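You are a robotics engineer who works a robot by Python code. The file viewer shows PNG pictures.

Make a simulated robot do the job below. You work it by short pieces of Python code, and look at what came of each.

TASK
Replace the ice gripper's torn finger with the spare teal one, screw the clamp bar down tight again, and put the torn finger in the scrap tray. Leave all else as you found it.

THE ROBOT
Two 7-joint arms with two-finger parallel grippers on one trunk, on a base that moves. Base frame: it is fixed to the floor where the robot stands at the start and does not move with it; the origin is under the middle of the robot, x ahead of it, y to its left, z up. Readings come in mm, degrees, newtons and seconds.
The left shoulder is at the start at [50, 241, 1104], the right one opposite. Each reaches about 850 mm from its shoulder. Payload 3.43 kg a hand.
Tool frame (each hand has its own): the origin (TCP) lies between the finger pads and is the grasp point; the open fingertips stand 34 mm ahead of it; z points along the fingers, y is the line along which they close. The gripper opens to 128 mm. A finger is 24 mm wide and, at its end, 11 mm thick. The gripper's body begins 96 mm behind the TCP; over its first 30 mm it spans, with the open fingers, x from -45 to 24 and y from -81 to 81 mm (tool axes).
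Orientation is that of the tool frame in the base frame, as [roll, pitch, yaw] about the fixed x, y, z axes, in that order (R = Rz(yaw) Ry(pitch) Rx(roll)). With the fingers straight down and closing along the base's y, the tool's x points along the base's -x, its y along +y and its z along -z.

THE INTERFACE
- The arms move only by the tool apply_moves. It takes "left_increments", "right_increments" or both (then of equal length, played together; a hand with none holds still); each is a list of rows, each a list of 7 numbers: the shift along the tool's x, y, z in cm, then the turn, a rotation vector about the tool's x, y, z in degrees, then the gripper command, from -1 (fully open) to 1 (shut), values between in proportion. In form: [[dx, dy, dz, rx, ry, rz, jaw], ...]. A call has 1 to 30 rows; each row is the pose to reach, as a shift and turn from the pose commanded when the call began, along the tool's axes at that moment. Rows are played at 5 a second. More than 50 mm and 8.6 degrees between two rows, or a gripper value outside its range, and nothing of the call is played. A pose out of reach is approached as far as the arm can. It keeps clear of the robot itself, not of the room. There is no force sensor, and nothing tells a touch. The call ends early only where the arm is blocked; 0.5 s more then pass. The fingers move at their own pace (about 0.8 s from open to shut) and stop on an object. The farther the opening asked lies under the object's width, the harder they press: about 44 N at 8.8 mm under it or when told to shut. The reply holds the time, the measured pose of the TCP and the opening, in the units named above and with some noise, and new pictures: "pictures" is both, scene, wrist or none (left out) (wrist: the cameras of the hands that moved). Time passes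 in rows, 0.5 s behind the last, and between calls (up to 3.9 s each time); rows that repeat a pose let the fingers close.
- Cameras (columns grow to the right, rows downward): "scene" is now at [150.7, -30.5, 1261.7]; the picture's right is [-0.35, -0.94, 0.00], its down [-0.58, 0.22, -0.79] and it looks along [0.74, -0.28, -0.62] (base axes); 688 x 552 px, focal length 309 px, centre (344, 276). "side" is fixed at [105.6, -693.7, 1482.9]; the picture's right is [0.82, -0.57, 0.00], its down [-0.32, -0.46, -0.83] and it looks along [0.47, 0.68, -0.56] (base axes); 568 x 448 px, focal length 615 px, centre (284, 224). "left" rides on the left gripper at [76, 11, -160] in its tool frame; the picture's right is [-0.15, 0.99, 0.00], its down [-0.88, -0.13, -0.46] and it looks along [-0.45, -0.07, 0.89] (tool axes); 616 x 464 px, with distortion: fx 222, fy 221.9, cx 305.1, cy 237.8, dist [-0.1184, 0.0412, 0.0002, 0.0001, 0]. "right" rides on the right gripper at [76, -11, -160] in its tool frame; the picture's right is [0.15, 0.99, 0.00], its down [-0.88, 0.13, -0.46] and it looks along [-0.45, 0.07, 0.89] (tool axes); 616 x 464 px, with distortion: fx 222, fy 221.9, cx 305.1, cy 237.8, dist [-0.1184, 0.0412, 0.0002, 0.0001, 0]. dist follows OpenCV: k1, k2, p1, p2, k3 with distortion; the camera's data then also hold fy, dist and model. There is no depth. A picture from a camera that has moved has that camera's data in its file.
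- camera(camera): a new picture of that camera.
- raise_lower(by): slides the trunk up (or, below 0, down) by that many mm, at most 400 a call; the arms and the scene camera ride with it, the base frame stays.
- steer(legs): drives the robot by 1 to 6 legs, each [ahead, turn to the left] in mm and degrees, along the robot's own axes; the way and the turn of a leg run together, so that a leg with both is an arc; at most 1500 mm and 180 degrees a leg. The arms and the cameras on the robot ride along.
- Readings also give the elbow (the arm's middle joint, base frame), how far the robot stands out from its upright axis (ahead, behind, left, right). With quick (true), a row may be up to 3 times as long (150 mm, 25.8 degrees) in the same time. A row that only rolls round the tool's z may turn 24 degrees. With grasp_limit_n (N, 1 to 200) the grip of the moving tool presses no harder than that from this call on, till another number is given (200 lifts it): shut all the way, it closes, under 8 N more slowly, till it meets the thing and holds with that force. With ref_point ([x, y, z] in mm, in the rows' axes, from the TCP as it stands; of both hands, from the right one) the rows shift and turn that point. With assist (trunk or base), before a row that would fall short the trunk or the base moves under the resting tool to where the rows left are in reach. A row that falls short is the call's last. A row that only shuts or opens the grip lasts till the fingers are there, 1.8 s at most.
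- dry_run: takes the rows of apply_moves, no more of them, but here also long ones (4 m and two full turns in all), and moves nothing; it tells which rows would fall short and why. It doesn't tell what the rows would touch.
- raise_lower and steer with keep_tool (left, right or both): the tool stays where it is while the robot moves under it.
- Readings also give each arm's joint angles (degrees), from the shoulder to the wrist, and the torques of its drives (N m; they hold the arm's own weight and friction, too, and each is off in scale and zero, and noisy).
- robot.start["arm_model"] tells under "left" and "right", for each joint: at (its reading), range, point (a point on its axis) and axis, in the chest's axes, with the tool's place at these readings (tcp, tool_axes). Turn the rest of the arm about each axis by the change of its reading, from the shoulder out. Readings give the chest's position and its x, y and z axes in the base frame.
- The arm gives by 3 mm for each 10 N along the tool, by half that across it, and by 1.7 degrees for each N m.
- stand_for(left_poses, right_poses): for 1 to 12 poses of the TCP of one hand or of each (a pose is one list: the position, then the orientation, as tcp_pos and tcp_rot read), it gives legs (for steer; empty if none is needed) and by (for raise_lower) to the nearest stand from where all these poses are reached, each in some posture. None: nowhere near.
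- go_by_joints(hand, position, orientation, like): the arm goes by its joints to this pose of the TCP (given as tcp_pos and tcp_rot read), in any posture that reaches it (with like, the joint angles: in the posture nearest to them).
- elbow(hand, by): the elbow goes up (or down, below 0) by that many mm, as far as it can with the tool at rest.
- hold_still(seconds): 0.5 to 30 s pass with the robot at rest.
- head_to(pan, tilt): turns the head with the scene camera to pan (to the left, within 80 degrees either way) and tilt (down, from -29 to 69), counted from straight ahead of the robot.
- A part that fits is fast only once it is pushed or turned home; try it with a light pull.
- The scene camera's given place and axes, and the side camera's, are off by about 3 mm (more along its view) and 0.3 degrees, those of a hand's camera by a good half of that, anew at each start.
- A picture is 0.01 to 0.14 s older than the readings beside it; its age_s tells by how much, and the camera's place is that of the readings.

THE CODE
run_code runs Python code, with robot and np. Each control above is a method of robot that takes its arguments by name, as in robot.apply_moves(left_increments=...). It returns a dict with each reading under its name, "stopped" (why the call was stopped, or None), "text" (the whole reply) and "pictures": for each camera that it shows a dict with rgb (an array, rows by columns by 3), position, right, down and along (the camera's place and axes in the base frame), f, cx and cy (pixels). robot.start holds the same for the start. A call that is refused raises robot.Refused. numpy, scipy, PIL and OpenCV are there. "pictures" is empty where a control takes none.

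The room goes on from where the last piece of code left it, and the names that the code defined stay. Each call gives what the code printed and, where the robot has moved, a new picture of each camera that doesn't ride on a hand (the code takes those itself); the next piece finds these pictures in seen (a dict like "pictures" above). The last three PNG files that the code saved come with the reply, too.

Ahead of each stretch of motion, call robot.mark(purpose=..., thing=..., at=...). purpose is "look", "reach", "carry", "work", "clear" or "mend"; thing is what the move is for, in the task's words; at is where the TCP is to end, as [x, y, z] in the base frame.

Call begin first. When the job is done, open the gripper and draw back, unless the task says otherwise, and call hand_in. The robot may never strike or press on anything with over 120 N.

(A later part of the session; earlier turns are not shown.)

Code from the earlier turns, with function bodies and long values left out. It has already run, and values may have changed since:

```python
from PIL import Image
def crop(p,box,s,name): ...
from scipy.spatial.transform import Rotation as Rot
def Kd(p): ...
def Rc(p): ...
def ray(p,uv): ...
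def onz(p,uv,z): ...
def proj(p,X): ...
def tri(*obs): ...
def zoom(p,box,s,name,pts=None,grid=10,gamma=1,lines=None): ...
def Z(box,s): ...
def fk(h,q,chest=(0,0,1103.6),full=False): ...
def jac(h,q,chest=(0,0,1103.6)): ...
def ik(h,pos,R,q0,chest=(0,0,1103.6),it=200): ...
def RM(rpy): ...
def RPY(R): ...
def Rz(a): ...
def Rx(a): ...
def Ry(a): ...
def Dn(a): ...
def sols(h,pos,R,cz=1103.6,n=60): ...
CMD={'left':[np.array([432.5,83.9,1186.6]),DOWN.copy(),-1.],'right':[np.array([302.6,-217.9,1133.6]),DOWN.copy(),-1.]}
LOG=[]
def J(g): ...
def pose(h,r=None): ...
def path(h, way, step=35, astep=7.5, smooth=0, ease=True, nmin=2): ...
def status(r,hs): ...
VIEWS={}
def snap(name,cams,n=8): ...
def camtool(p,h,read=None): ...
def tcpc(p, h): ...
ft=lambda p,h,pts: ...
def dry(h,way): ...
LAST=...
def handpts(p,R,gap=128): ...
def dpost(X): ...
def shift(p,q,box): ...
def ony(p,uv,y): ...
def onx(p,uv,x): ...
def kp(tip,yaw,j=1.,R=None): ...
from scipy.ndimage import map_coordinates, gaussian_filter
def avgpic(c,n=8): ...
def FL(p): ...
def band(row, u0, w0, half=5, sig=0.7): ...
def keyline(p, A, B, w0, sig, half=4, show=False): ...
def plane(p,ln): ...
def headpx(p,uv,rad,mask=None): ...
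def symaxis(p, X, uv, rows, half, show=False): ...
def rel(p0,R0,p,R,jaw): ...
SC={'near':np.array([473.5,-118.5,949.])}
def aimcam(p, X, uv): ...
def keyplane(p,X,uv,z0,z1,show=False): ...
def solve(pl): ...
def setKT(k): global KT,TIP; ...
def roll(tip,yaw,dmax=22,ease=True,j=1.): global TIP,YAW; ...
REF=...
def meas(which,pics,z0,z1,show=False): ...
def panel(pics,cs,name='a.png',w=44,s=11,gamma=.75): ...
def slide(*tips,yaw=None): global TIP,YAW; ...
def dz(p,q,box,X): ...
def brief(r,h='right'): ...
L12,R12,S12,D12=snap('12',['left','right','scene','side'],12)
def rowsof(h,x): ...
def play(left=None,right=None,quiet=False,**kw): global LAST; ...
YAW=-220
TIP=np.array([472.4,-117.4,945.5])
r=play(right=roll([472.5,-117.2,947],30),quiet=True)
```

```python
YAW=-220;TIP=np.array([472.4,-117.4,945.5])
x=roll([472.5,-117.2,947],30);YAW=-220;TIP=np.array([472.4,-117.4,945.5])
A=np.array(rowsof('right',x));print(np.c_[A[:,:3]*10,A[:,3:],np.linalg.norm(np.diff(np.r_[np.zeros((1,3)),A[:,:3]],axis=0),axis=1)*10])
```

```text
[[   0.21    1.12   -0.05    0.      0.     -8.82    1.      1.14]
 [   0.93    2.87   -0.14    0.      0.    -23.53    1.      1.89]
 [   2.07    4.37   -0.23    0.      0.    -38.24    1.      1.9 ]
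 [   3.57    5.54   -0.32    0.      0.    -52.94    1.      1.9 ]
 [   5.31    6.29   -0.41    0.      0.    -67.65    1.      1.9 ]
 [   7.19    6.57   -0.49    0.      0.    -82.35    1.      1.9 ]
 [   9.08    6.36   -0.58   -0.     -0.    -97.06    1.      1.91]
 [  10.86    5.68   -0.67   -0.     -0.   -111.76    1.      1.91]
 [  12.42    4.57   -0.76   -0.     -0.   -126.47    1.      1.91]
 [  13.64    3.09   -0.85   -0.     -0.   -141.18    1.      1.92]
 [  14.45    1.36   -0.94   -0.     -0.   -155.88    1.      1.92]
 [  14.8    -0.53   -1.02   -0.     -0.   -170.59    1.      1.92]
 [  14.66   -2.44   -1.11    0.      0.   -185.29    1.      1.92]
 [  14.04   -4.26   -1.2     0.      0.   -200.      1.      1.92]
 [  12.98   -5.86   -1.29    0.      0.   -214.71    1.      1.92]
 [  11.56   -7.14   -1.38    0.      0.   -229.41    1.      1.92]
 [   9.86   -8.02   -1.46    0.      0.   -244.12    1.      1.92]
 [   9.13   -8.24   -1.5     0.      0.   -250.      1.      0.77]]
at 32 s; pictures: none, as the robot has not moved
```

```python
def play(left=None,right=None,quiet=False,**kw):
    global LAST
    A={h:list(x) for h,x in (('left',left),('right',right)) if x}
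    n=max(len(x) for x in A.values())
    for x in A.values(): x+= [x[-1]]*(n-len(x))
    for i in range(0,n,30):
        args={h+'_increments':np.round(rowsof(h,x[i:i+30]),2).tolist() for h,x in A.items()}
        r=robot.apply_moves(**args,**kw);LAST=r;LOG.append(r)
        for h,x in A.items():
            q=np.array(args[h+'_increments'][-1]);p0,Ra=CMD[h][:2]
            CMD[h]=[p0+Ra@q[:3]*10,x[i:i+30][-1][1],q[6]]
        if r['stopped']:
            print(r['text']);break
    if not quiet: status(r,A.keys())
    return r
def roll(tip,yaw,dmax=22,ease=True,j=1.):
    global YAW,TIP
    tip=np.array(tip,float);n=max(2,int(np.ceil(abs(yaw-YAW)/dmax)))
    while True:
        w=np.ones(n)
        if ease and n>=4:w[0]=.6;w[-1]=.4
        s=np.cumsum(w)/w.sum();out=[kp(TIP+(tip-TIP)*t,YAW+(yaw-YAW)*t,j) for t in s]
        W=[kp(TIP,YAW)]+out;da=np.diff(np.r_[0,s])*abs(yaw-YAW)
        if all((np.linalg.norm(u[0]-v[0])<1.83 and d<=dmax) or d<8.5 for u,v,d in zip(W,W[1:],da)):break
        n+=1
    YAW=yaw;TIP=tip;return out
YAW=-220;TIP=np.array([472.4,-117.4,945.5])
r=play(right=roll([472.5,-117.2,947],30),quiet=True);brief(r);print(r['right_joint angles'])
L13,R13,S13,D13=snap('13',['left','right','scene','side'],12)
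d,U=meas('near',[S13,L13,D13],8,42,True)
panel([S13,L13,D13],[(324,301),(327,241),(262,263)])
zoom(R13,(280,165,330,215),14,'b.png')
```

```text
yaw 30 tip cmd [ 472.5 -117.2  947. ] err [-0.76 -0.58  1.1 ] rot [-0.01  0.22  0.2 ] gap 4.2 tq [13.58, 0.53, 6.07, -1.86, -0.22, 0.3, -0.04] q7 -149.7 
[110.7, 25.7, -87.7, 83.8, -72.1, 102.9, -149.7]
  width 3.48 rms 0.042 fit 7.2
  width 3.59 rms 0.067 fit 1.3
side no match
offset [-0.44 -0.43] tilt [-0.78  0.05] resid [0. 0.] {'scene': array([323.52, 300.19]), 'left': array([327.64, 241.14])}
at 36 s; pictures: scene, side, a.png, b.png
```

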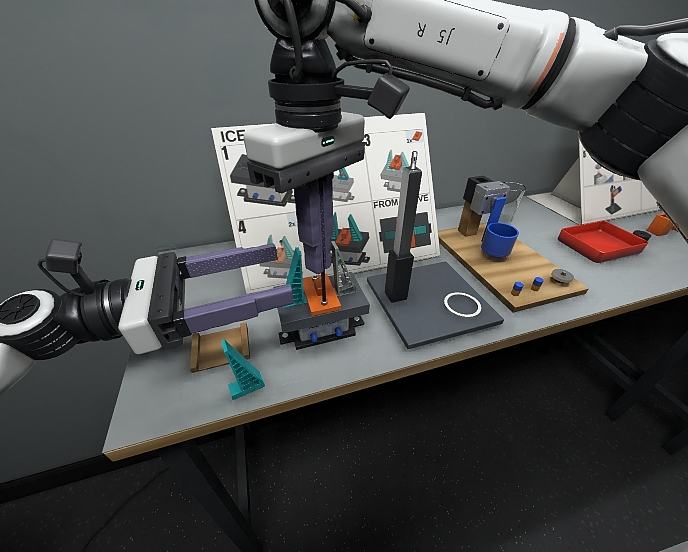

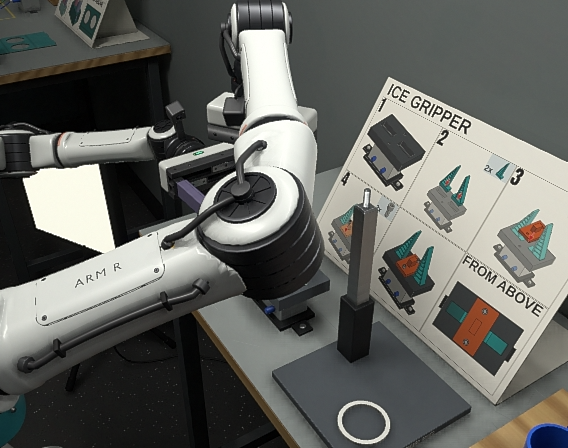

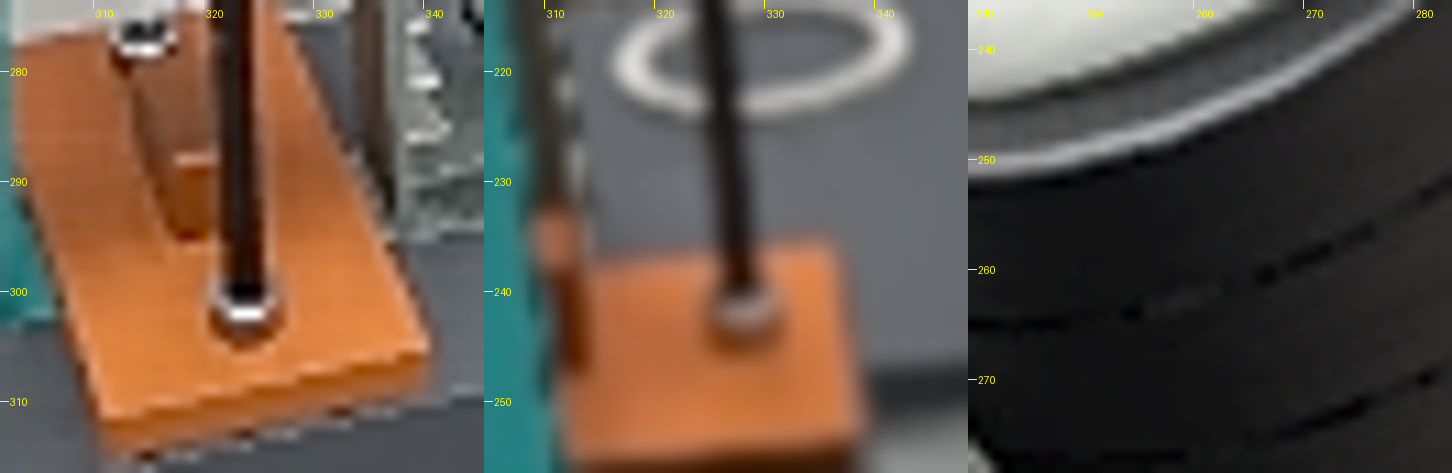

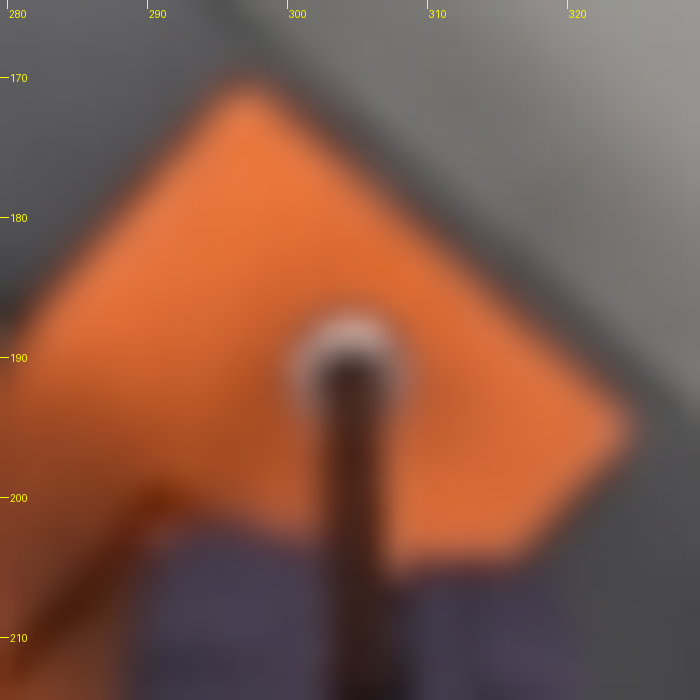

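```python
def rise(p,p0,uv0,uv,X,hw=5,rows=(-1,2.5)):
    # rise of the head: match the near rim of its top against a reference picture
    Y=lambda q:FL(q)[...,2]*.6+FL(q)[...,1]*.4
    dv,du=np.meshgrid(np.arange(rows[0],rows[1]+.01,.5),np.arange(-hw,hw+.01,.5),indexing='ij')
    T=map_coordinates(Y(p0),[uv0[1]+dv,uv0[0]+du],order=3).ravel();best=[]
    e=proj(p,[X,X+[0,0,1]]);e=e[1]-e[0];Yp=Y(p)[int(uv[1])-30:int(uv[1])+30,int(uv[0])-30:int(uv[0])+30];o=np.array([int(uv[0])-30,int(uv[1])-30])
    hs_=np.arange(-1.5,12,.05)
    for h in hs_:
        q=uv+e*h-o;best.append(np.corrcoef(T,map_coordinates(Yp,[q[1]+dv,q[0]+du],order=3).ravel())[0,1])
    i=int(np.argmax(best));return round(hs_[i],2),round(best[i],2)
U12={'scene':np.array([323.85,301.13]),'left':np.array([327.65,241.13]),'side':np.array([261.74,263.22])}
def rises(pics,U):
    B={'scene':S12,'left':L12,'side':D12}
    print('rise',{p['cam']:rise(p,B[p['cam']],U12[p['cam']],U[p['cam']],SC['near'],rows=(-1,3.5)) for p in pics if p['cam'] in U})
rises([S13,L13],U)
robot.mark(purpose='work',thing='near screw of the clamp bar',at=kp([472.5,-117.4,954.5],-274)[0].tolist())
x=slide([472.5,-117.2,950.5],[472.5,-117.2,954.5],[472.5,-117.2,954.5])+roll([472.5,-117.4,954.5],-274)
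r=play(right=x,quiet=True);brief(r)
L14,S14,D14=snap('14',['left','scene','side'],10)
d,U=meas('near',[S14,L14,D14],9,50);rises([S14,L14,D14],U)
panel([S14,L14,D14],[(324,301),(327,241),(262,263)])
```

```text
rise {'scene': (np.float64(0.25), np.float64(0.88)), 'left': (np.float64(0.9), np.float64(0.85))}
yaw -274 tip cmd [ 472.5 -117.4  954.5] err [0.41 1.07 0.6 ] rot [ 0.01  0.1  -0.1 ] gap 4.2 tq [12.22, 0.13, 4.37, -4.58, 0.03, 0.13, 0.0] q7 140.9 
offset [ 0.38 -0.68] tilt [ 0.13 -0.44] resid [-0.09  0.16  0.17] {'scene': array([323.61, 301.07]), 'left': array([327.62, 241.21]), 'side': array([261.78, 263.18])}
rise {'scene': (np.float64(-0.05), np.float64(0.92)), 'left': (np.float64(0.85), np.float64(0.9)), 'side': (np.float64(0.9), np.float64(0.87))}
at 42 s; pictures: scene, side, a.png
```

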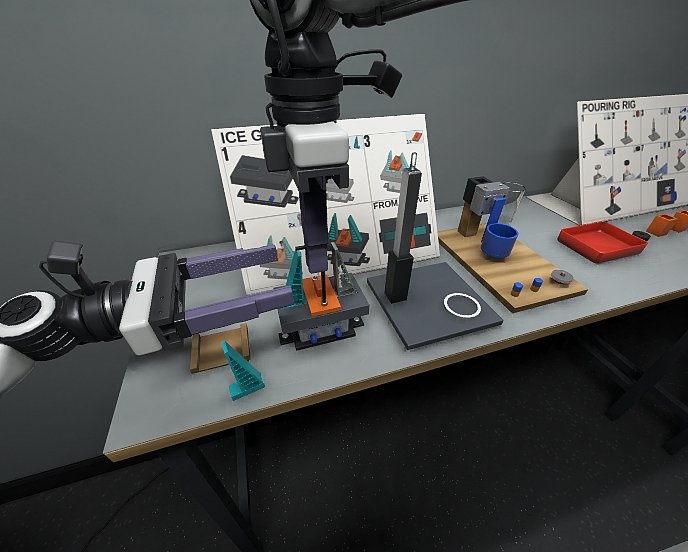

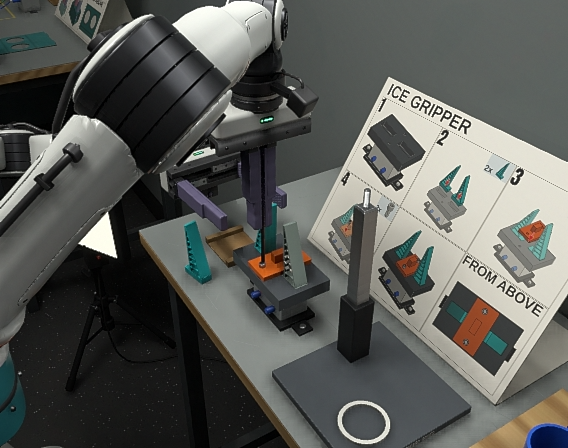

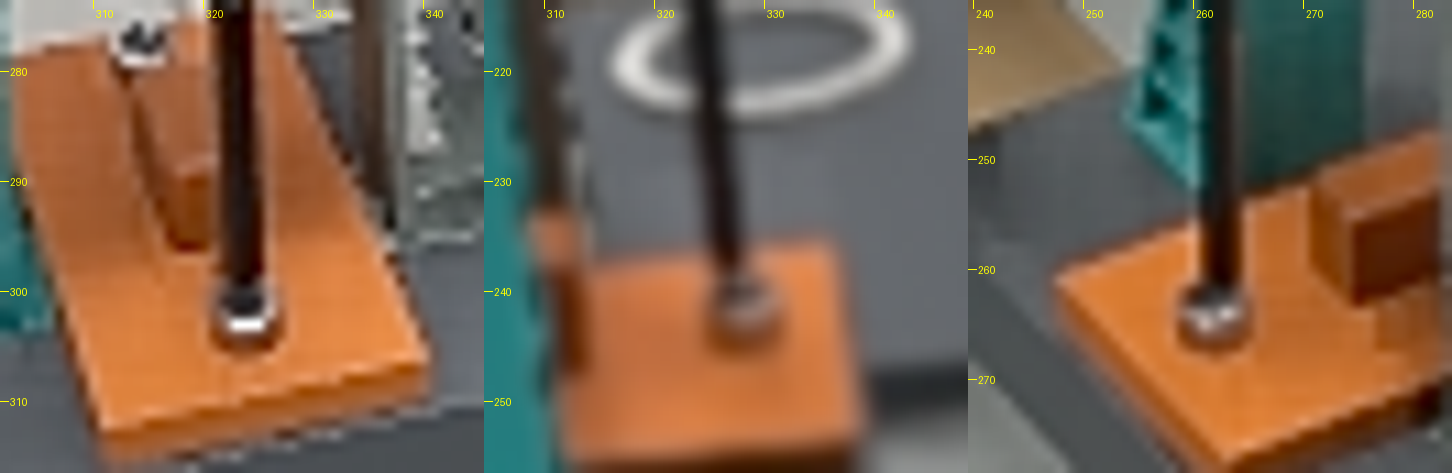

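```python
BIAS={'near':np.array([-.25,-.25])}
def seat(which,d,ztop,sgn=1,pre=5.2):
    # correct sideways, press lightly and turn until the key drops in
    xy=TIP[:2]-(d-BIAS[which]);z0=TIP[2];y0=YAW
    x=slide([*xy,z0-.7],[*xy,ztop+.5],[*xy,ztop-2.5])+roll([*xy,ztop-pre],YAW+sgn*10,5,ease=False)
    r=play(right=x,quiet=True);brief(r)
    for k in range(3):
        if pose('right')[0][2]-CMD['right'][0][2]<3.7: return True
        r=play(right=roll(TIP,YAW+sgn*21,7,ease=False),quiet=True);brief(r)
    return pose('right')[0][2]-CMD['right'][0][2]<3.7
robot.mark(purpose='work',thing='near screw of the clamp bar',at=kp([472.3,-117.2,947.5],30)[0].tolist())
ok=seat('near',d,951.4);print(ok)
if ok:
    r=play(right=roll([472.4,-117.1,947.4],40),quiet=True);brief(r)
L15,S15,D15=snap('15',['left','scene','side'],10)
d,U=meas('near',[S15,L15],9,42);rises([S15,L15],U)
panel([S15,L15],[(324,301),(327,241)])
```

```text
yaw -264 tip cmd [ 471.87 -116.97  946.2 ] err [0.19 0.24 6.8 ] rot [-0.17 -0.32 -0.2 ] gap 4.2 tq [7.64, -0.81, 2.41, -1.37, 0.11, -0.7, -0.03] q7 132.7 
yaw -243 tip cmd [ 471.87 -116.97  946.2 ] err [0.01 0.51 6.2 ] rot [-0.22 -0.22 -0.5 ] gap 4.2 tq [8.77, -1.11, 2.67, -1.75, 0.23, -0.37, 0.0] q7 113.8 
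yaw -222 tip cmd [ 471.87 -116.97  946.2 ] err [-1.14  0.7   3.4 ] rot [ 0.01 -0.14  0.1 ] gap 4.2 tq [10.62, 0.08, 3.99, -2.56, 0.05, 0.4, -0.03] q7 94.7 
True
yaw 40 tip cmd [ 472.4 -117.1  947.4] err [-0.95  1.11  2.7 ] rot [-0.02 -0.28  0.4 ] gap 4.2 tq [12.87, -0.26, 4.83, -0.96, 0.13, 0.5, -0.04] q7 -159.2 
offset [-0.48 -0.13] tilt [-1.13 -0.09] resid [-0. -0.] {'scene': array([323.63, 300.09]), 'left': array([327.54, 241.07])}
rise {'scene': (np.float64(1.55), np.float64(0.9)), 'left': (np.float64(2.0), np.float64(0.73))}
at 49 s; pictures: scene, side, a.png
```

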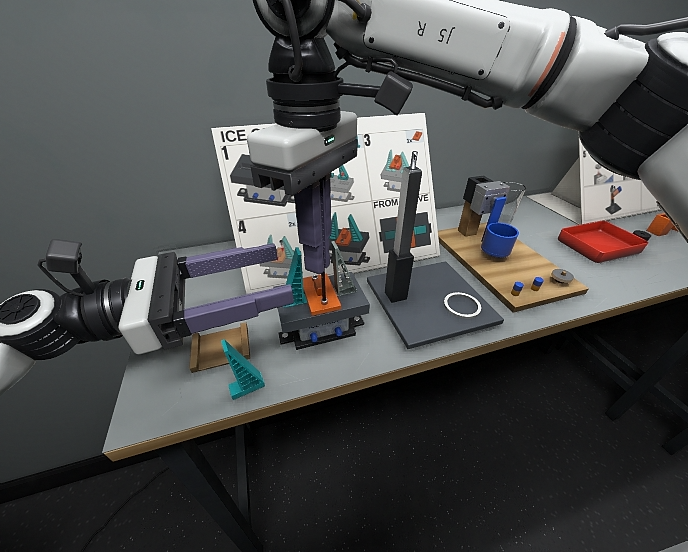

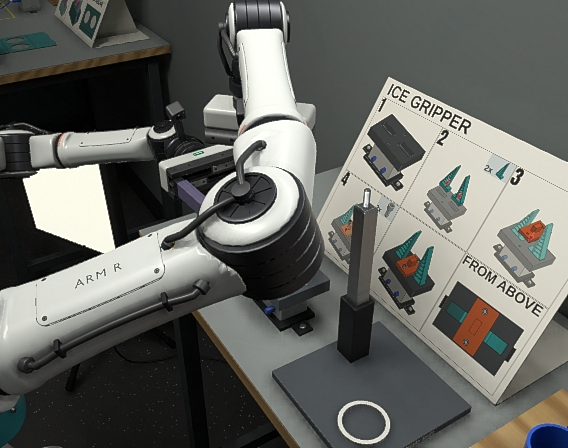

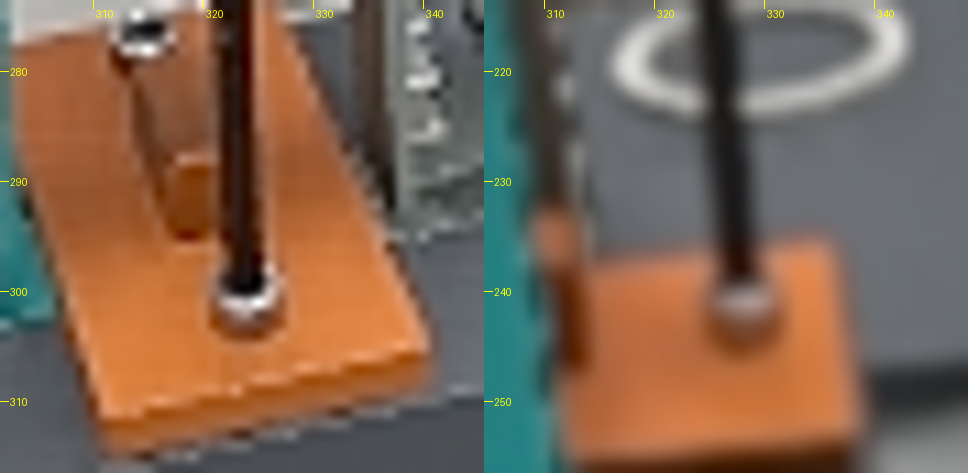

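```python
def rewind(xy,ztop,yaw):
    z0=TIP[2];z1=ztop+3
    x=slide([*TIP[:2],(z0+z1)/2],[*TIP[:2],z1])+roll([*xy,z1],yaw)
    r=play(right=x,quiet=True);brief(r)
CNT=[15]
def look(which,cams=('scene','left','side'),z0=9,z1=45,name='a.png'):
    CNT[0]+=1;ps=snap(str(CNT[0]),list(cams),10)
    d,U=meas(which,ps,z0,z1);rises(ps,U)
    panel(ps,[REF[which][p['cam']][1]-(0,3) for p in ps],name);return d
robot.mark(purpose='work',thing='near screw of the clamp bar',at=kp([472.3,-117.1,948.8],40)[0].tolist())
top=953.1
rewind([472.1,-117.0],top,-280)
d=look('near',z0=10,z1=50)
ok=seat('near',d,top,pre=4.8);print(ok)
if ok:
    r=play(right=roll([472.4,-117.1,top+1-4.3],40),quiet=True);brief(r)
    d=look('near',('scene','left'),10,42,'b.png')
```

```text
yaw -280 tip cmd [ 472.1 -117.   956.1] err [-0.12  0.77  1.2 ] rot [-0.08  0.12 -0.2 ] gap 4.2 tq [12.96, 0.16, 4.06, -4.64, 0.01, 0.05, 0.01] q7 146.3 
offset [-0.97  0.11] tilt [-0.58  0.56] resid [ 0.13 -0.26 -0.26] {'scene': array([323.85, 300.99]), 'left': array([327.71, 241.02]), 'side': array([261.81, 263.11])}
rise {'scene': (np.float64(1.3), np.float64(0.74)), 'left': (np.float64(1.9), np.float64(0.73)), 'side': (np.float64(1.45), np.float64(0.82))}
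yaw -270 tip cmd [ 472.82 -117.36  948.3 ] err [0.06 1.38 4.6 ] rot [0.1 0.3 0.1] gap 4.2 tq [9.84, 0.39, 2.77, -2.77, -0.42, 0.01, -0.03] q7 136.8 
yaw -249 tip cmd [ 472.82 -117.36  948.3 ] err [-0.84  0.18  4.6 ] rot [0.24 0.2  0.  ] gap 4.2 tq [9.18, 0.16, 2.67, -2.64, -0.67, -0.22, -0.05] q7 118.3 
yaw -228 tip cmd [ 472.82 -117.36  948.3 ] err [0.33 0.66 1.9 ] rot [0.23 0.34 0.3 ] gap 4.2 tq [13.33, 0.32, 4.04, -4.12, -1.06, 0.3, -0.06] q7 99.6 
True
yaw 40 tip cmd [ 472.4 -117.1  949.8] err [ 1.03 -0.2   1.8 ] rot [0.36 0.04 0.  ] gap 4.2 tq [14.13, -0.33, 6.23, -1.37, -0.16, -0.13, 0.03] q7 -159.1 
offset [-0.36  0.52] tilt [-0.75 -0.95] resid [-0. -0.] {'scene': array([323.8 , 300.46]), 'left': array([327.63, 241.06])}
rise {'scene': (np.float64(2.4), np.float64(0.91)), 'left': (np.float64(2.45), np.float64(0.86))}
at 62 s; pictures: scene, side, a.png, b.png
```

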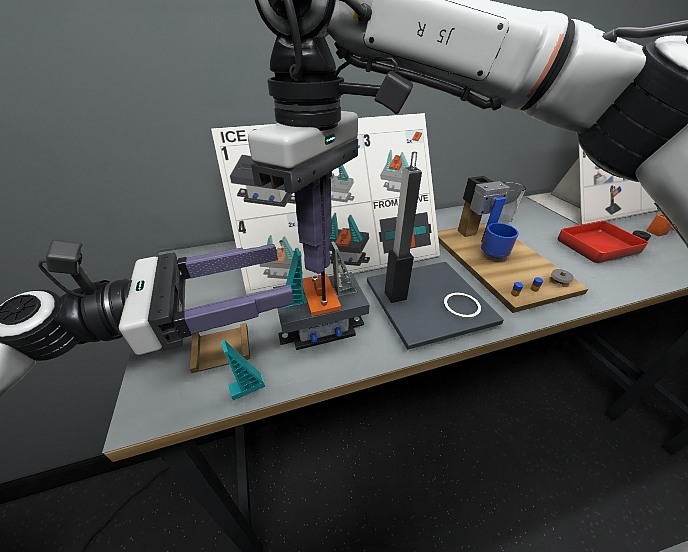

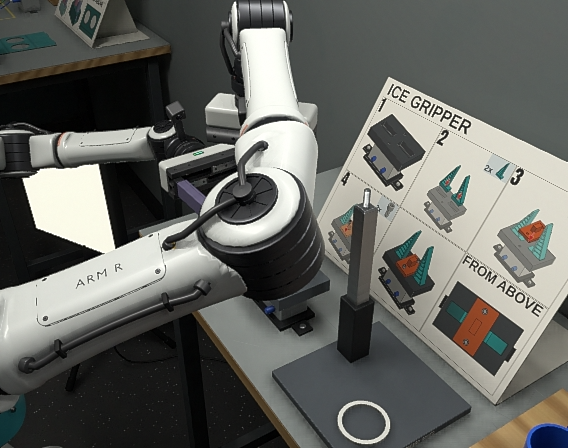

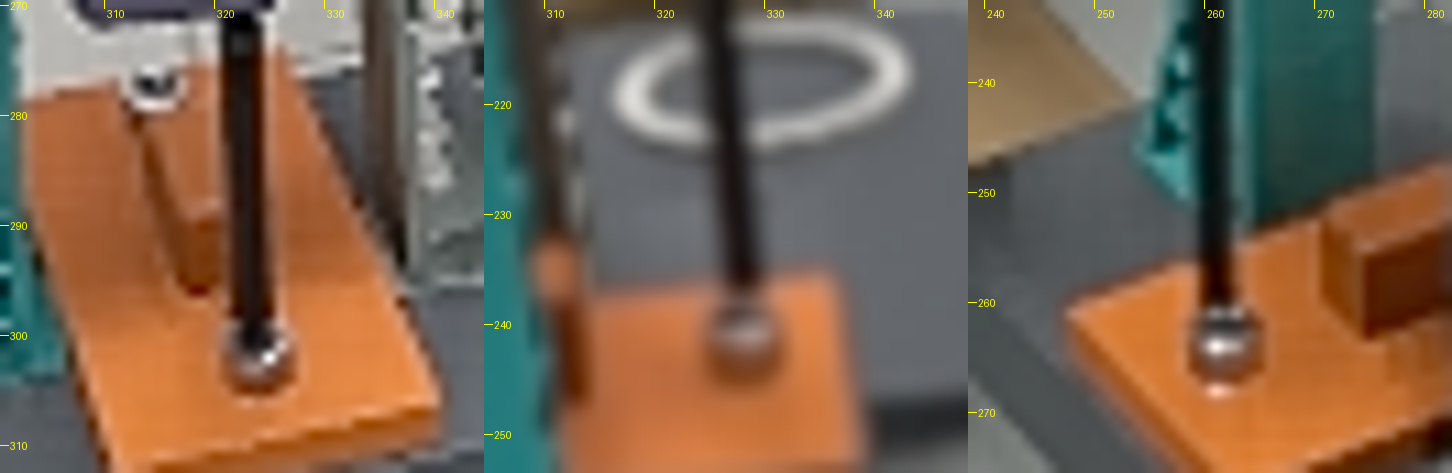

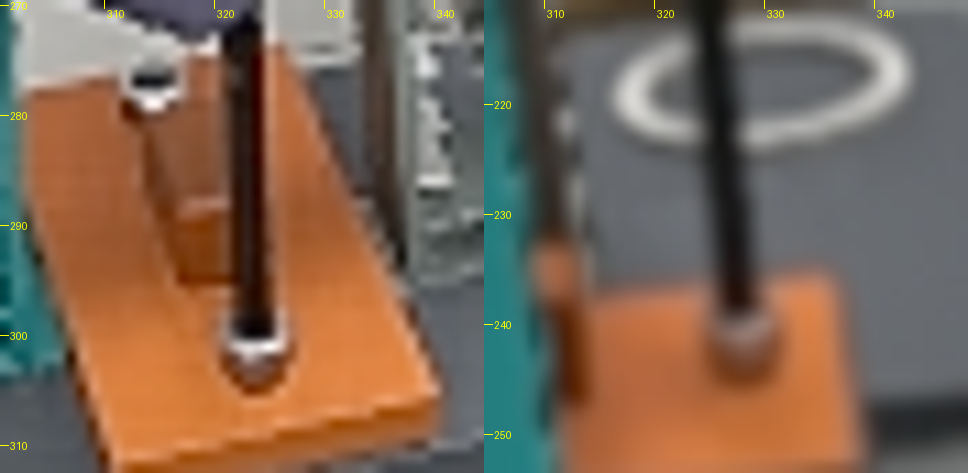

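```python
robot.mark(purpose='work',thing='near screw of the clamp bar',at=kp([472.3,-117.1,950.4],40)[0].tolist())
top=953.6
rewind([472.3,-117.1],top,-293)
d=look('near',z0=10,z1=50)
ok=seat('near',d,top,pre=4.8);print(ok)
if ok:
    r=play(right=roll([472.4,-117.2,top+.9-4.3],40),quiet=True);brief(r)
    d=look('near',('scene','left'),11,43,'b.png')
```

```text
yaw -293 tip cmd [ 472.3 -117.1  956.6] err [-1.05 -0.09  1.5 ] rot [ 0.22  0.01 -0.2 ] gap 4.2 tq [12.71, 0.43, 3.84, -4.81, 0.07, 0.15, -0.02] q7 156.6 
offset [-0.84 -0.81] tilt [-0.81 -0.43] resid [ 0.12 -0.23 -0.23] {'scene': array([323.81, 301.1 ]), 'left': array([327.65, 241.05]), 'side': array([261.77, 263.16])}
rise {'scene': (np.float64(2.0), np.float64(0.9)), 'left': (np.float64(2.25), np.float64(0.89)), 'side': (np.float64(2.45), np.float64(0.9))}
yaw -283 tip cmd [ 472.89 -116.54  948.8 ] err [-0.93  0.06  5.7 ] rot [ 0.03 -0.31 -0.1 ] gap 4.2 tq [8.66, 0.04, 1.93, -2.26, -0.43, -0.2, -0.07] q7 148.4 
yaw -262 tip cmd [ 472.89 -116.54  948.8 ] err [-0.01  1.35  6.  ] rot [ 0.23 -0.17 -0.3 ] gap 4.2 tq [8.46, -0.42, 2.06, -2.42, -0.84, 0.01, -0.07] q7 130.2 
yaw -241 tip cmd [ 472.89 -116.54  948.8 ] err [0.35 0.99 5.5 ] rot [ 0.18 -0.13 -0.3 ] gap 4.2 tq [8.53, -0.7, 2.4, -2.82, -0.72, 0.1, -0.06] q7 111.7 
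yaw -220 tip cmd [ 472.89 -116.54  948.8 ] err [-0.62  1.36  5.1 ] rot [ 0.15 -0.13 -0.3 ] gap 4.2 tq [9.26, -0.51, 2.88, -3.05, -0.56, 0.12, -0.05] q7 92.3 
False
at 73 s; pictures: scene, side, a.png
```

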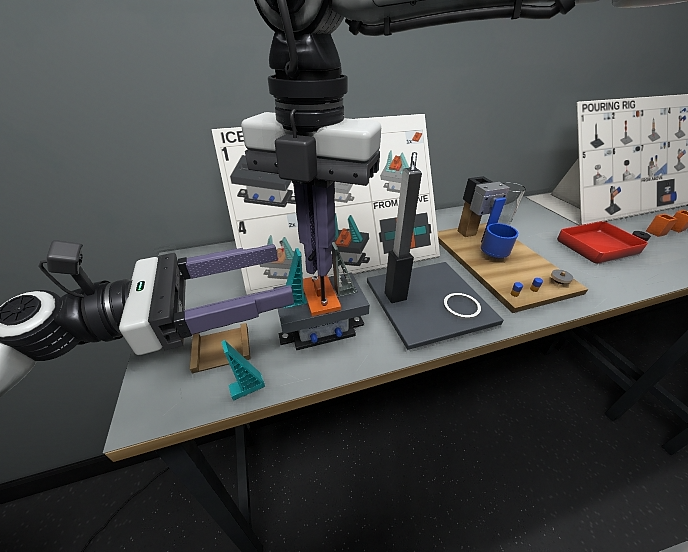

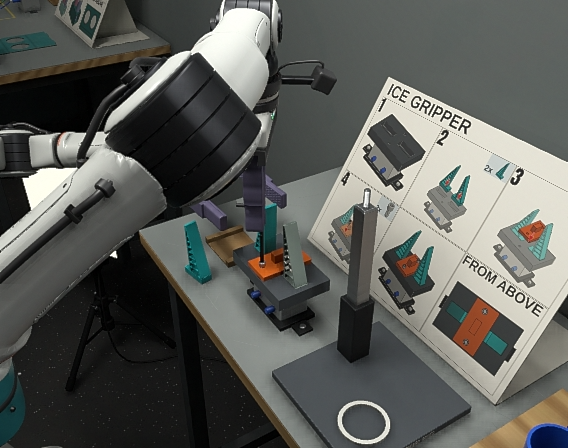

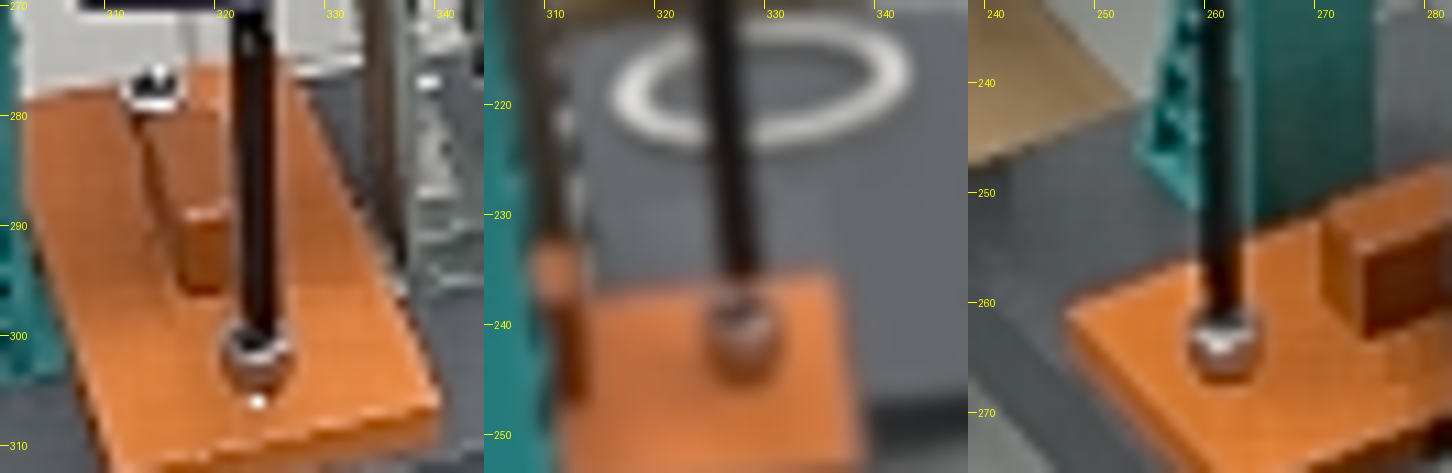

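```python
d=look('near',z0=9,z1=45)
R_,=snap(str(CNT[0]),['right'])
zoom(R_,(280,165,330,215),14,'b.png')
```

```text
offset [0.1  1.31] tilt [-0.13 -0.16] resid [ 0.13 -0.24 -0.24] {'scene': array([324.05, 300.77]), 'left': array([327.18, 241.34]), 'side': array([261.76, 263.15])}
rise {'scene': (np.float64(2.4), np.float64(0.78)), 'left': (np.float64(2.65), np.float64(0.86)), 'side': (np.float64(3.2), np.float64(0.94))}
at 73 s; pictures: a.png, b.png
```

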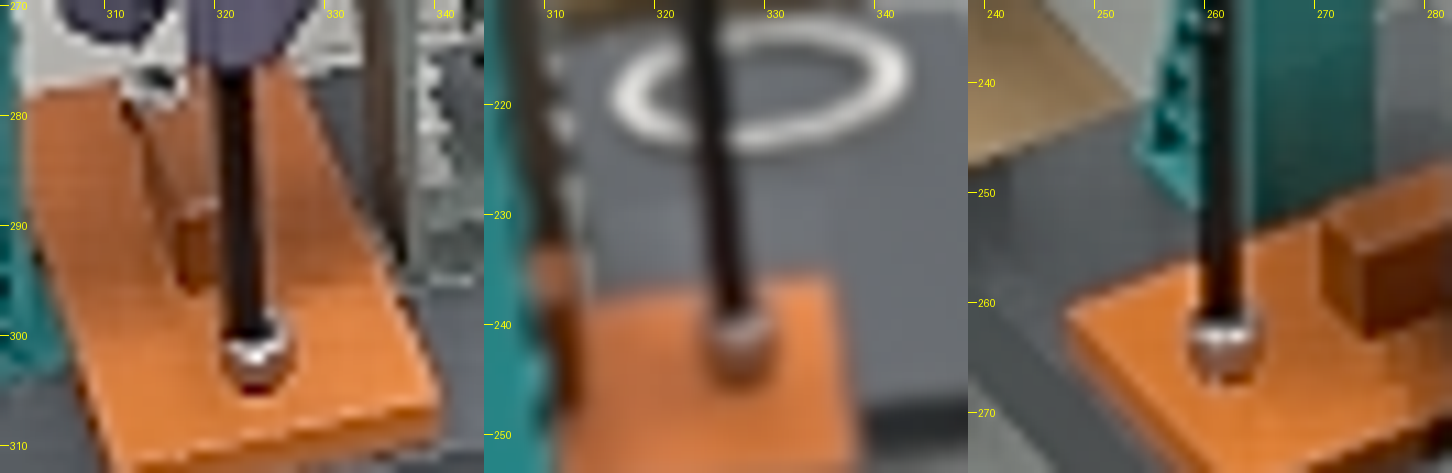

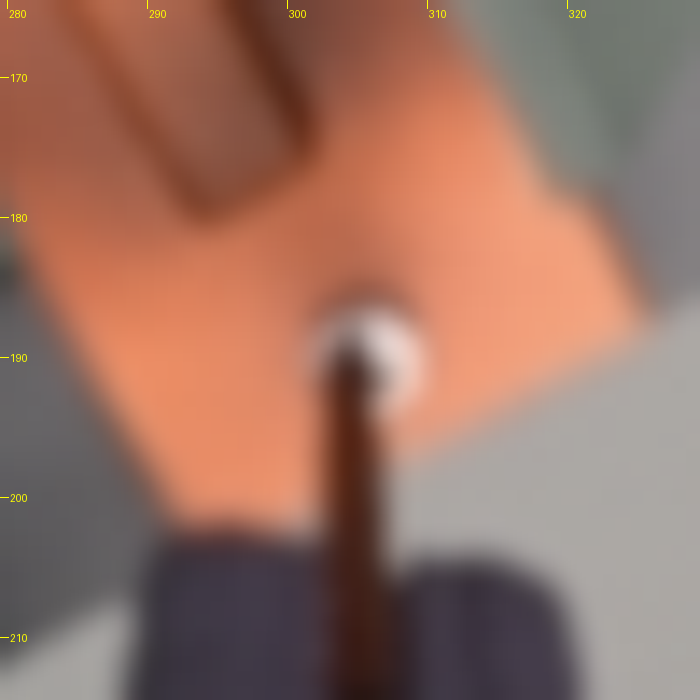

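```python
def zerr(): return pose('right')[0][2]-CMD['right'][0][2]
def quickmeas(which,z0,z1,cams=('scene','left','side')):
    CNT[0]+=1;ps=snap(str(CNT[0]),list(cams),6);return meas(which,ps,z0,z1)[0]
def hunt(which,ztop,sgn,z0,z1,pre=4.8,tries=4):
    for k in range(tries):
        e=quickmeas(which,z0,z1)-BIAS[which];x=[]
        if np.linalg.norm(e)>.55:
            xy=TIP[:2]-e;x=slide([*TIP[:2],ztop-.5],[*xy,ztop-.5],[*xy,ztop-2.5])
        x+=roll([*TIP[:2],ztop-pre],YAW+sgn*21,7,ease=False)
        r=play(right=x,quiet=True);brief(r)
        if zerr()<3.6:return True
    return False
ok=hunt('near',953.6,1,9,45);print(ok)
if ok:
    r=play(right=roll([472.4,-117.2,top+.8-4.3],40),quiet=True);brief(r)
    d=look('near',('scene','left'),11,43,'b.png')
```

```text
offset [0.13 1.3 ] tilt [-0.16 -0.16] resid [ 0.13 -0.25 -0.25] {'scene': array([324.05, 300.76]), 'left': array([327.2 , 241.35]), 'side': array([261.74, 263.16])}
yaw -199 tip cmd [ 472.51 -118.09  948.8 ] err [-0.13  0.57  4.8 ] rot [ 0.06 -0.44  0.2 ] gap 4.2 tq [8.3, -1.19, 2.77, -1.83, 0.08, 0.31, -0.04] q7 72.8 
offset [ 0.92 -1.  ] tilt [-0.63  0.11] resid [ 0.15 -0.28 -0.29] {'scene': array([324.08, 300.78]), 'left': array([327.23, 241.11]), 'side': array([261.76, 263.14])}
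yaw -178 tip cmd [ 471.34 -117.34  948.8 ] err [1.85 0.05 4.7 ] rot [ 0.01 -0.3  -0.2 ] gap 4.2 tq [7.93, -0.72, 3.15, -1.62, 0.16, -0.01, -0.05] q7 53.6 
offset [ 0.27 -2.28] tilt [-0.12  0.81] resid [ 0.14 -0.27 -0.27] {'scene': array([324.01, 300.78]), 'left': array([327.23, 241.23]), 'side': array([261.77, 263.17])}
yaw -157 tip cmd [ 470.82 -115.31  948.8 ] err [-0.97 -1.56  5.4 ] rot [ 0.08 -0.18 -0.  ] gap 4.2 tq [8.2, -0.67, 3.18, -1.99, -0.21, -0.36, -0.06] q7 33.3 
offset [-1.39 -0.17] tilt [-0.37  0.59] resid [ 0.15 -0.29 -0.29] {'scene': array([323.91, 300.52]), 'left': array([327.06, 241.39]), 'side': array([261.76, 263.18])}
yaw -136 tip cmd [ 471.95 -115.38  948.8 ] err [-0.83 -0.11  5.4 ] rot [-0.21  0.07  0.  ] gap 4.2 tq [9.51, -0.67, 4.13, -1.69, -0.04, -0.41, -0.04] q7 12.9 
False
at 79 s; pictures: scene, side
```

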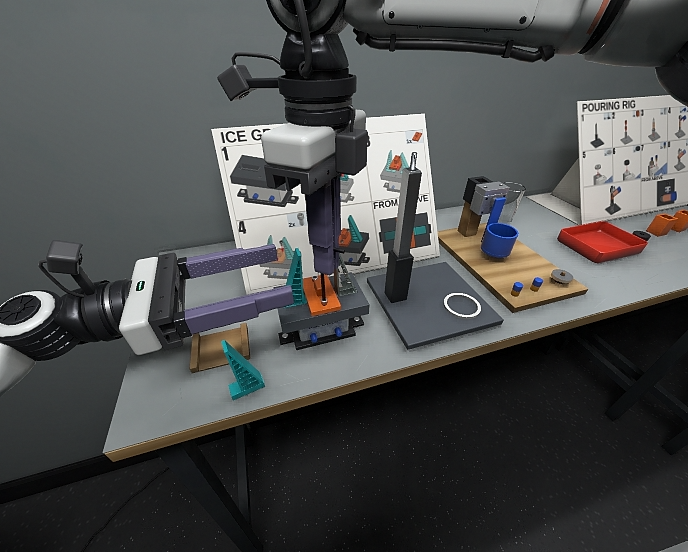

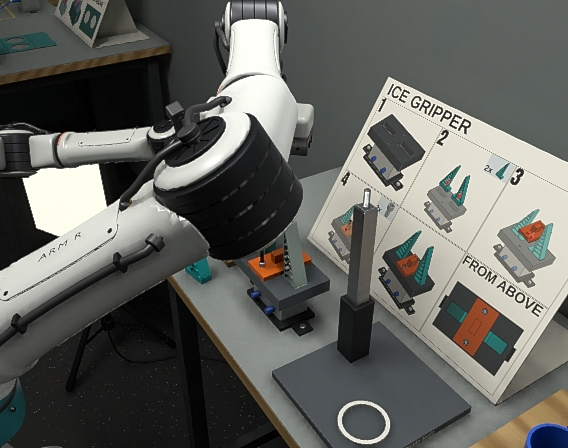

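```python
d=look('near',z0=9,z1=45)
R_,=snap(str(CNT[0]),['right'])
names=['12','14','16','18','19','20','21','22','23',str(CNT[0])]
ims=[]
for cam,c_ in (('si',(262,262)),('sc',(324,300)),('le',(327,240))):
    ims.append(panel([VIEWS[n+cam] for n in names],[c_]*len(names),None,w=16,s=9))
im=Image.new('RGB',(ims[0].width,ims[0].height*3))
for i,x in enumerate(ims): im.paste(x,(0,i*ims[0].height))
im.save('b.png')
zoom(R_,(280,165,330,215),14,'c.png')
```

```text
offset [-0.37  0.39] tilt [0.53 0.06] resid [ 0.23 -0.42 -0.43] {'scene': array([324.  , 300.59]), 'left': array([327.26, 241.23]), 'side': array([261.74, 263.19])}
rise {'scene': (np.float64(2.9), np.float64(0.92)), 'left': (np.float64(2.6), np.float64(0.81)), 'side': (np.float64(3.35), np.float64(0.93))}
at 79 s; pictures: a.png, b.png, c.png
```

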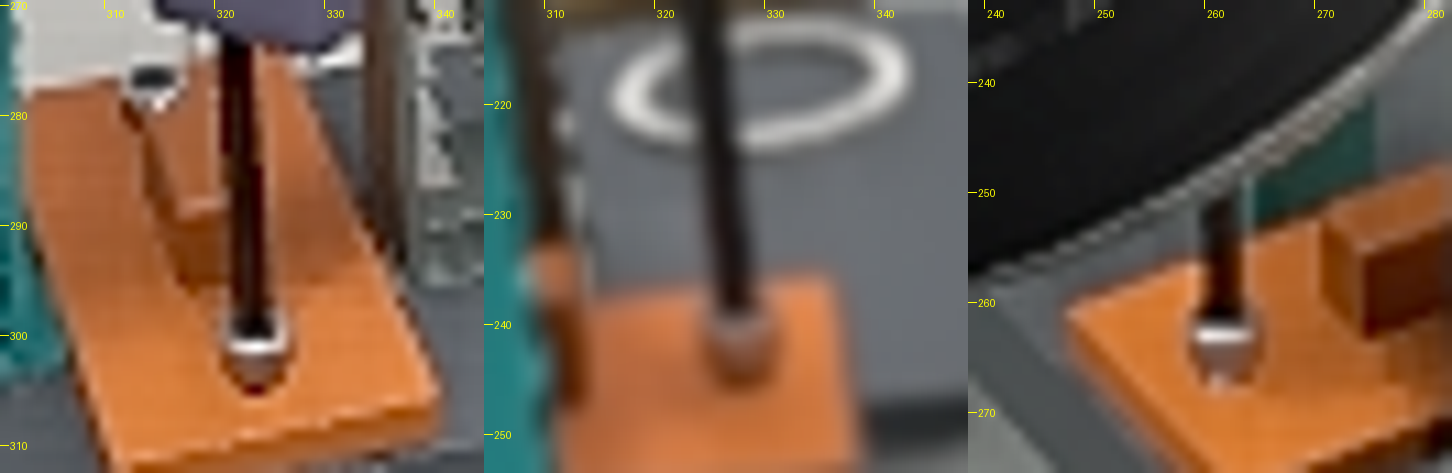

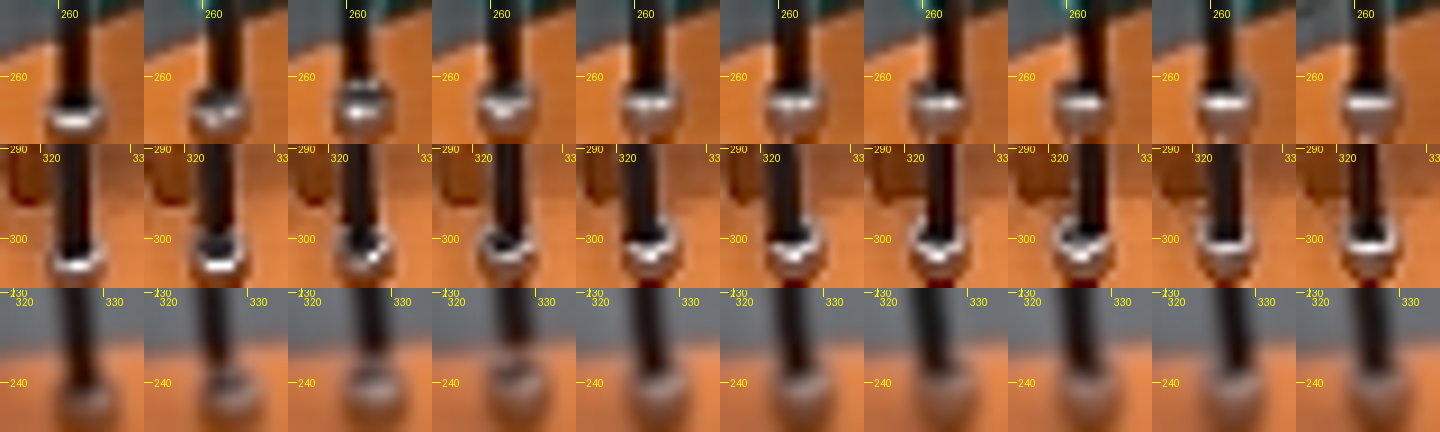

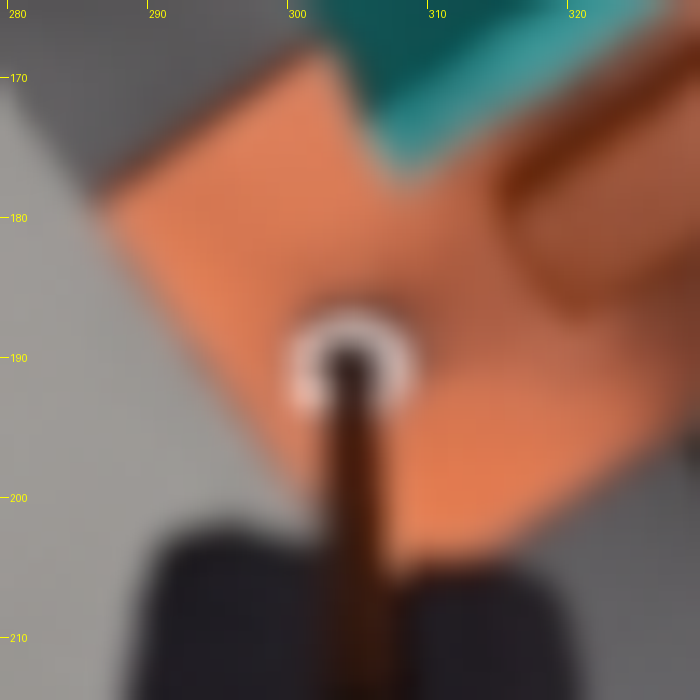

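```python
r=play(right=roll(TIP,-146,3.4,ease=False),quiet=True);brief(r)
d=look('near',('scene','left'),z0=9,z1=45)
R_,=snap(str(CNT[0]),['right'])
zoom(R_,(280,165,330,215),14,'c.png')
```

```text
yaw -146 tip cmd [ 471.95 -115.38  948.8 ] err [-0.66  0.12  4.8 ] rot [-0.08 -0.06  0.1 ] gap 4.2 tq [9.96, -1.43, 3.86, -2.11, 0.37, -0.63, 0.04] q7 22.4 
offset [-0.63  0.62] tilt [0.07 0.21] resid [-0.  0.] {'scene': array([323.94, 300.82]), 'left': array([327.2 , 241.41])}
rise {'scene': (np.float64(2.5), np.float64(0.82)), 'left': (np.float64(2.75), np.float64(0.8))}
at 80 s; pictures: scene, side, a.png, c.png
```

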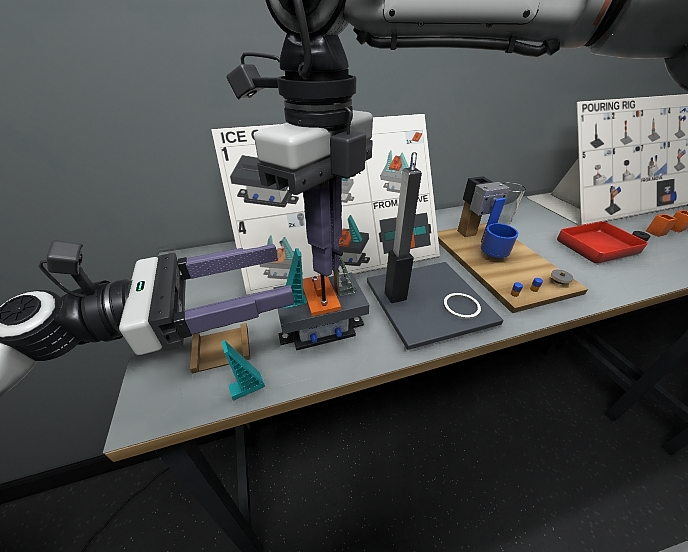

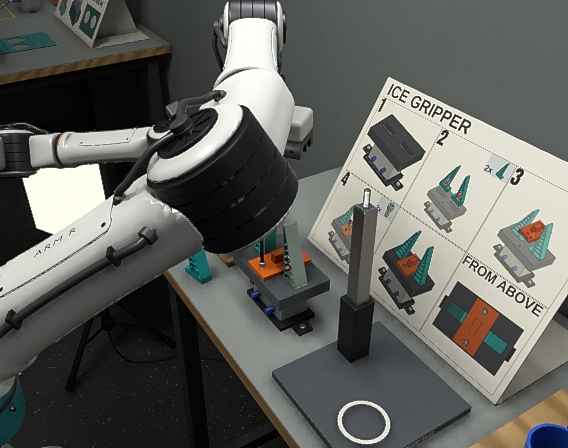

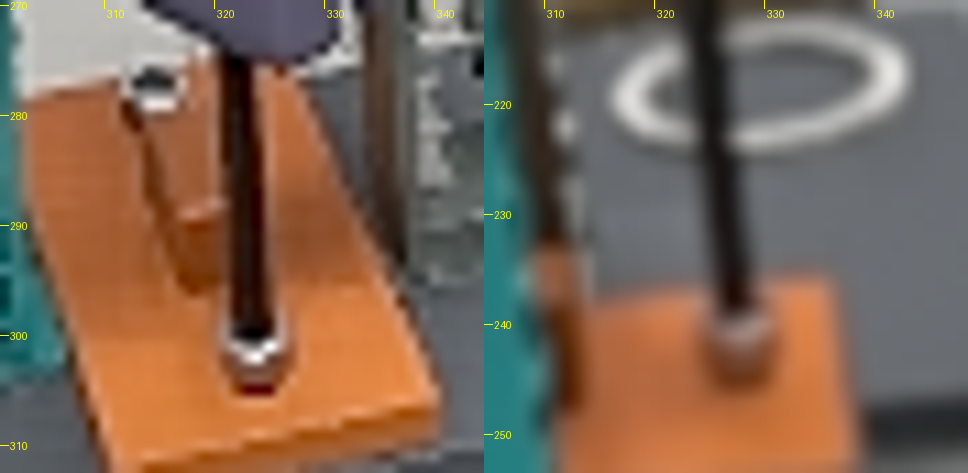

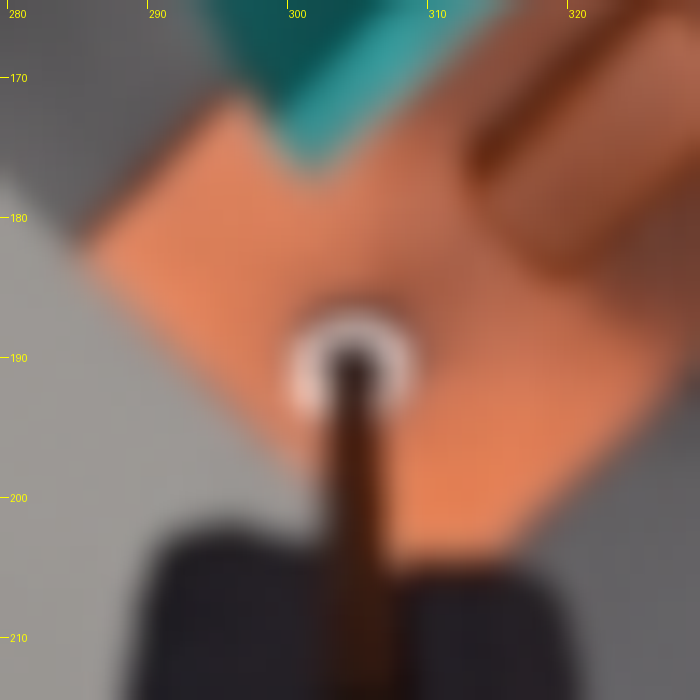

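```python
x=slide([472.3,-115.9,950.2])+roll([472.4,-116.1,950],-80,6,ease=False)
r=play(right=x,quiet=True);brief(r)
d=look('near',('scene','left'),z0=9,z1=45)
R_,=snap(str(CNT[0]),['right'])
zoom(R_,(280,165,330,215),14,'c.png')
```

```text
yaw -80 tip cmd [ 472.4 -116.1  950. ] err [-1.16  0.06  3.7 ] rot [-0.  0. -0.] gap 4.2 tq [11.53, -0.27, 5.12, -1.87, -0.3, -0.24, -0.03] q7 -42.2 
offset [-0.64  0.67] tilt [0.11 0.27] resid [0. 0.] {'scene': array([324.03, 300.81]), 'left': array([327.41, 241.08])}
rise {'scene': (np.float64(2.9), np.float64(0.84)), 'left': (np.float64(2.8), np.float64(0.94))}
at 83 s; pictures: scene, side, a.png, c.png
```

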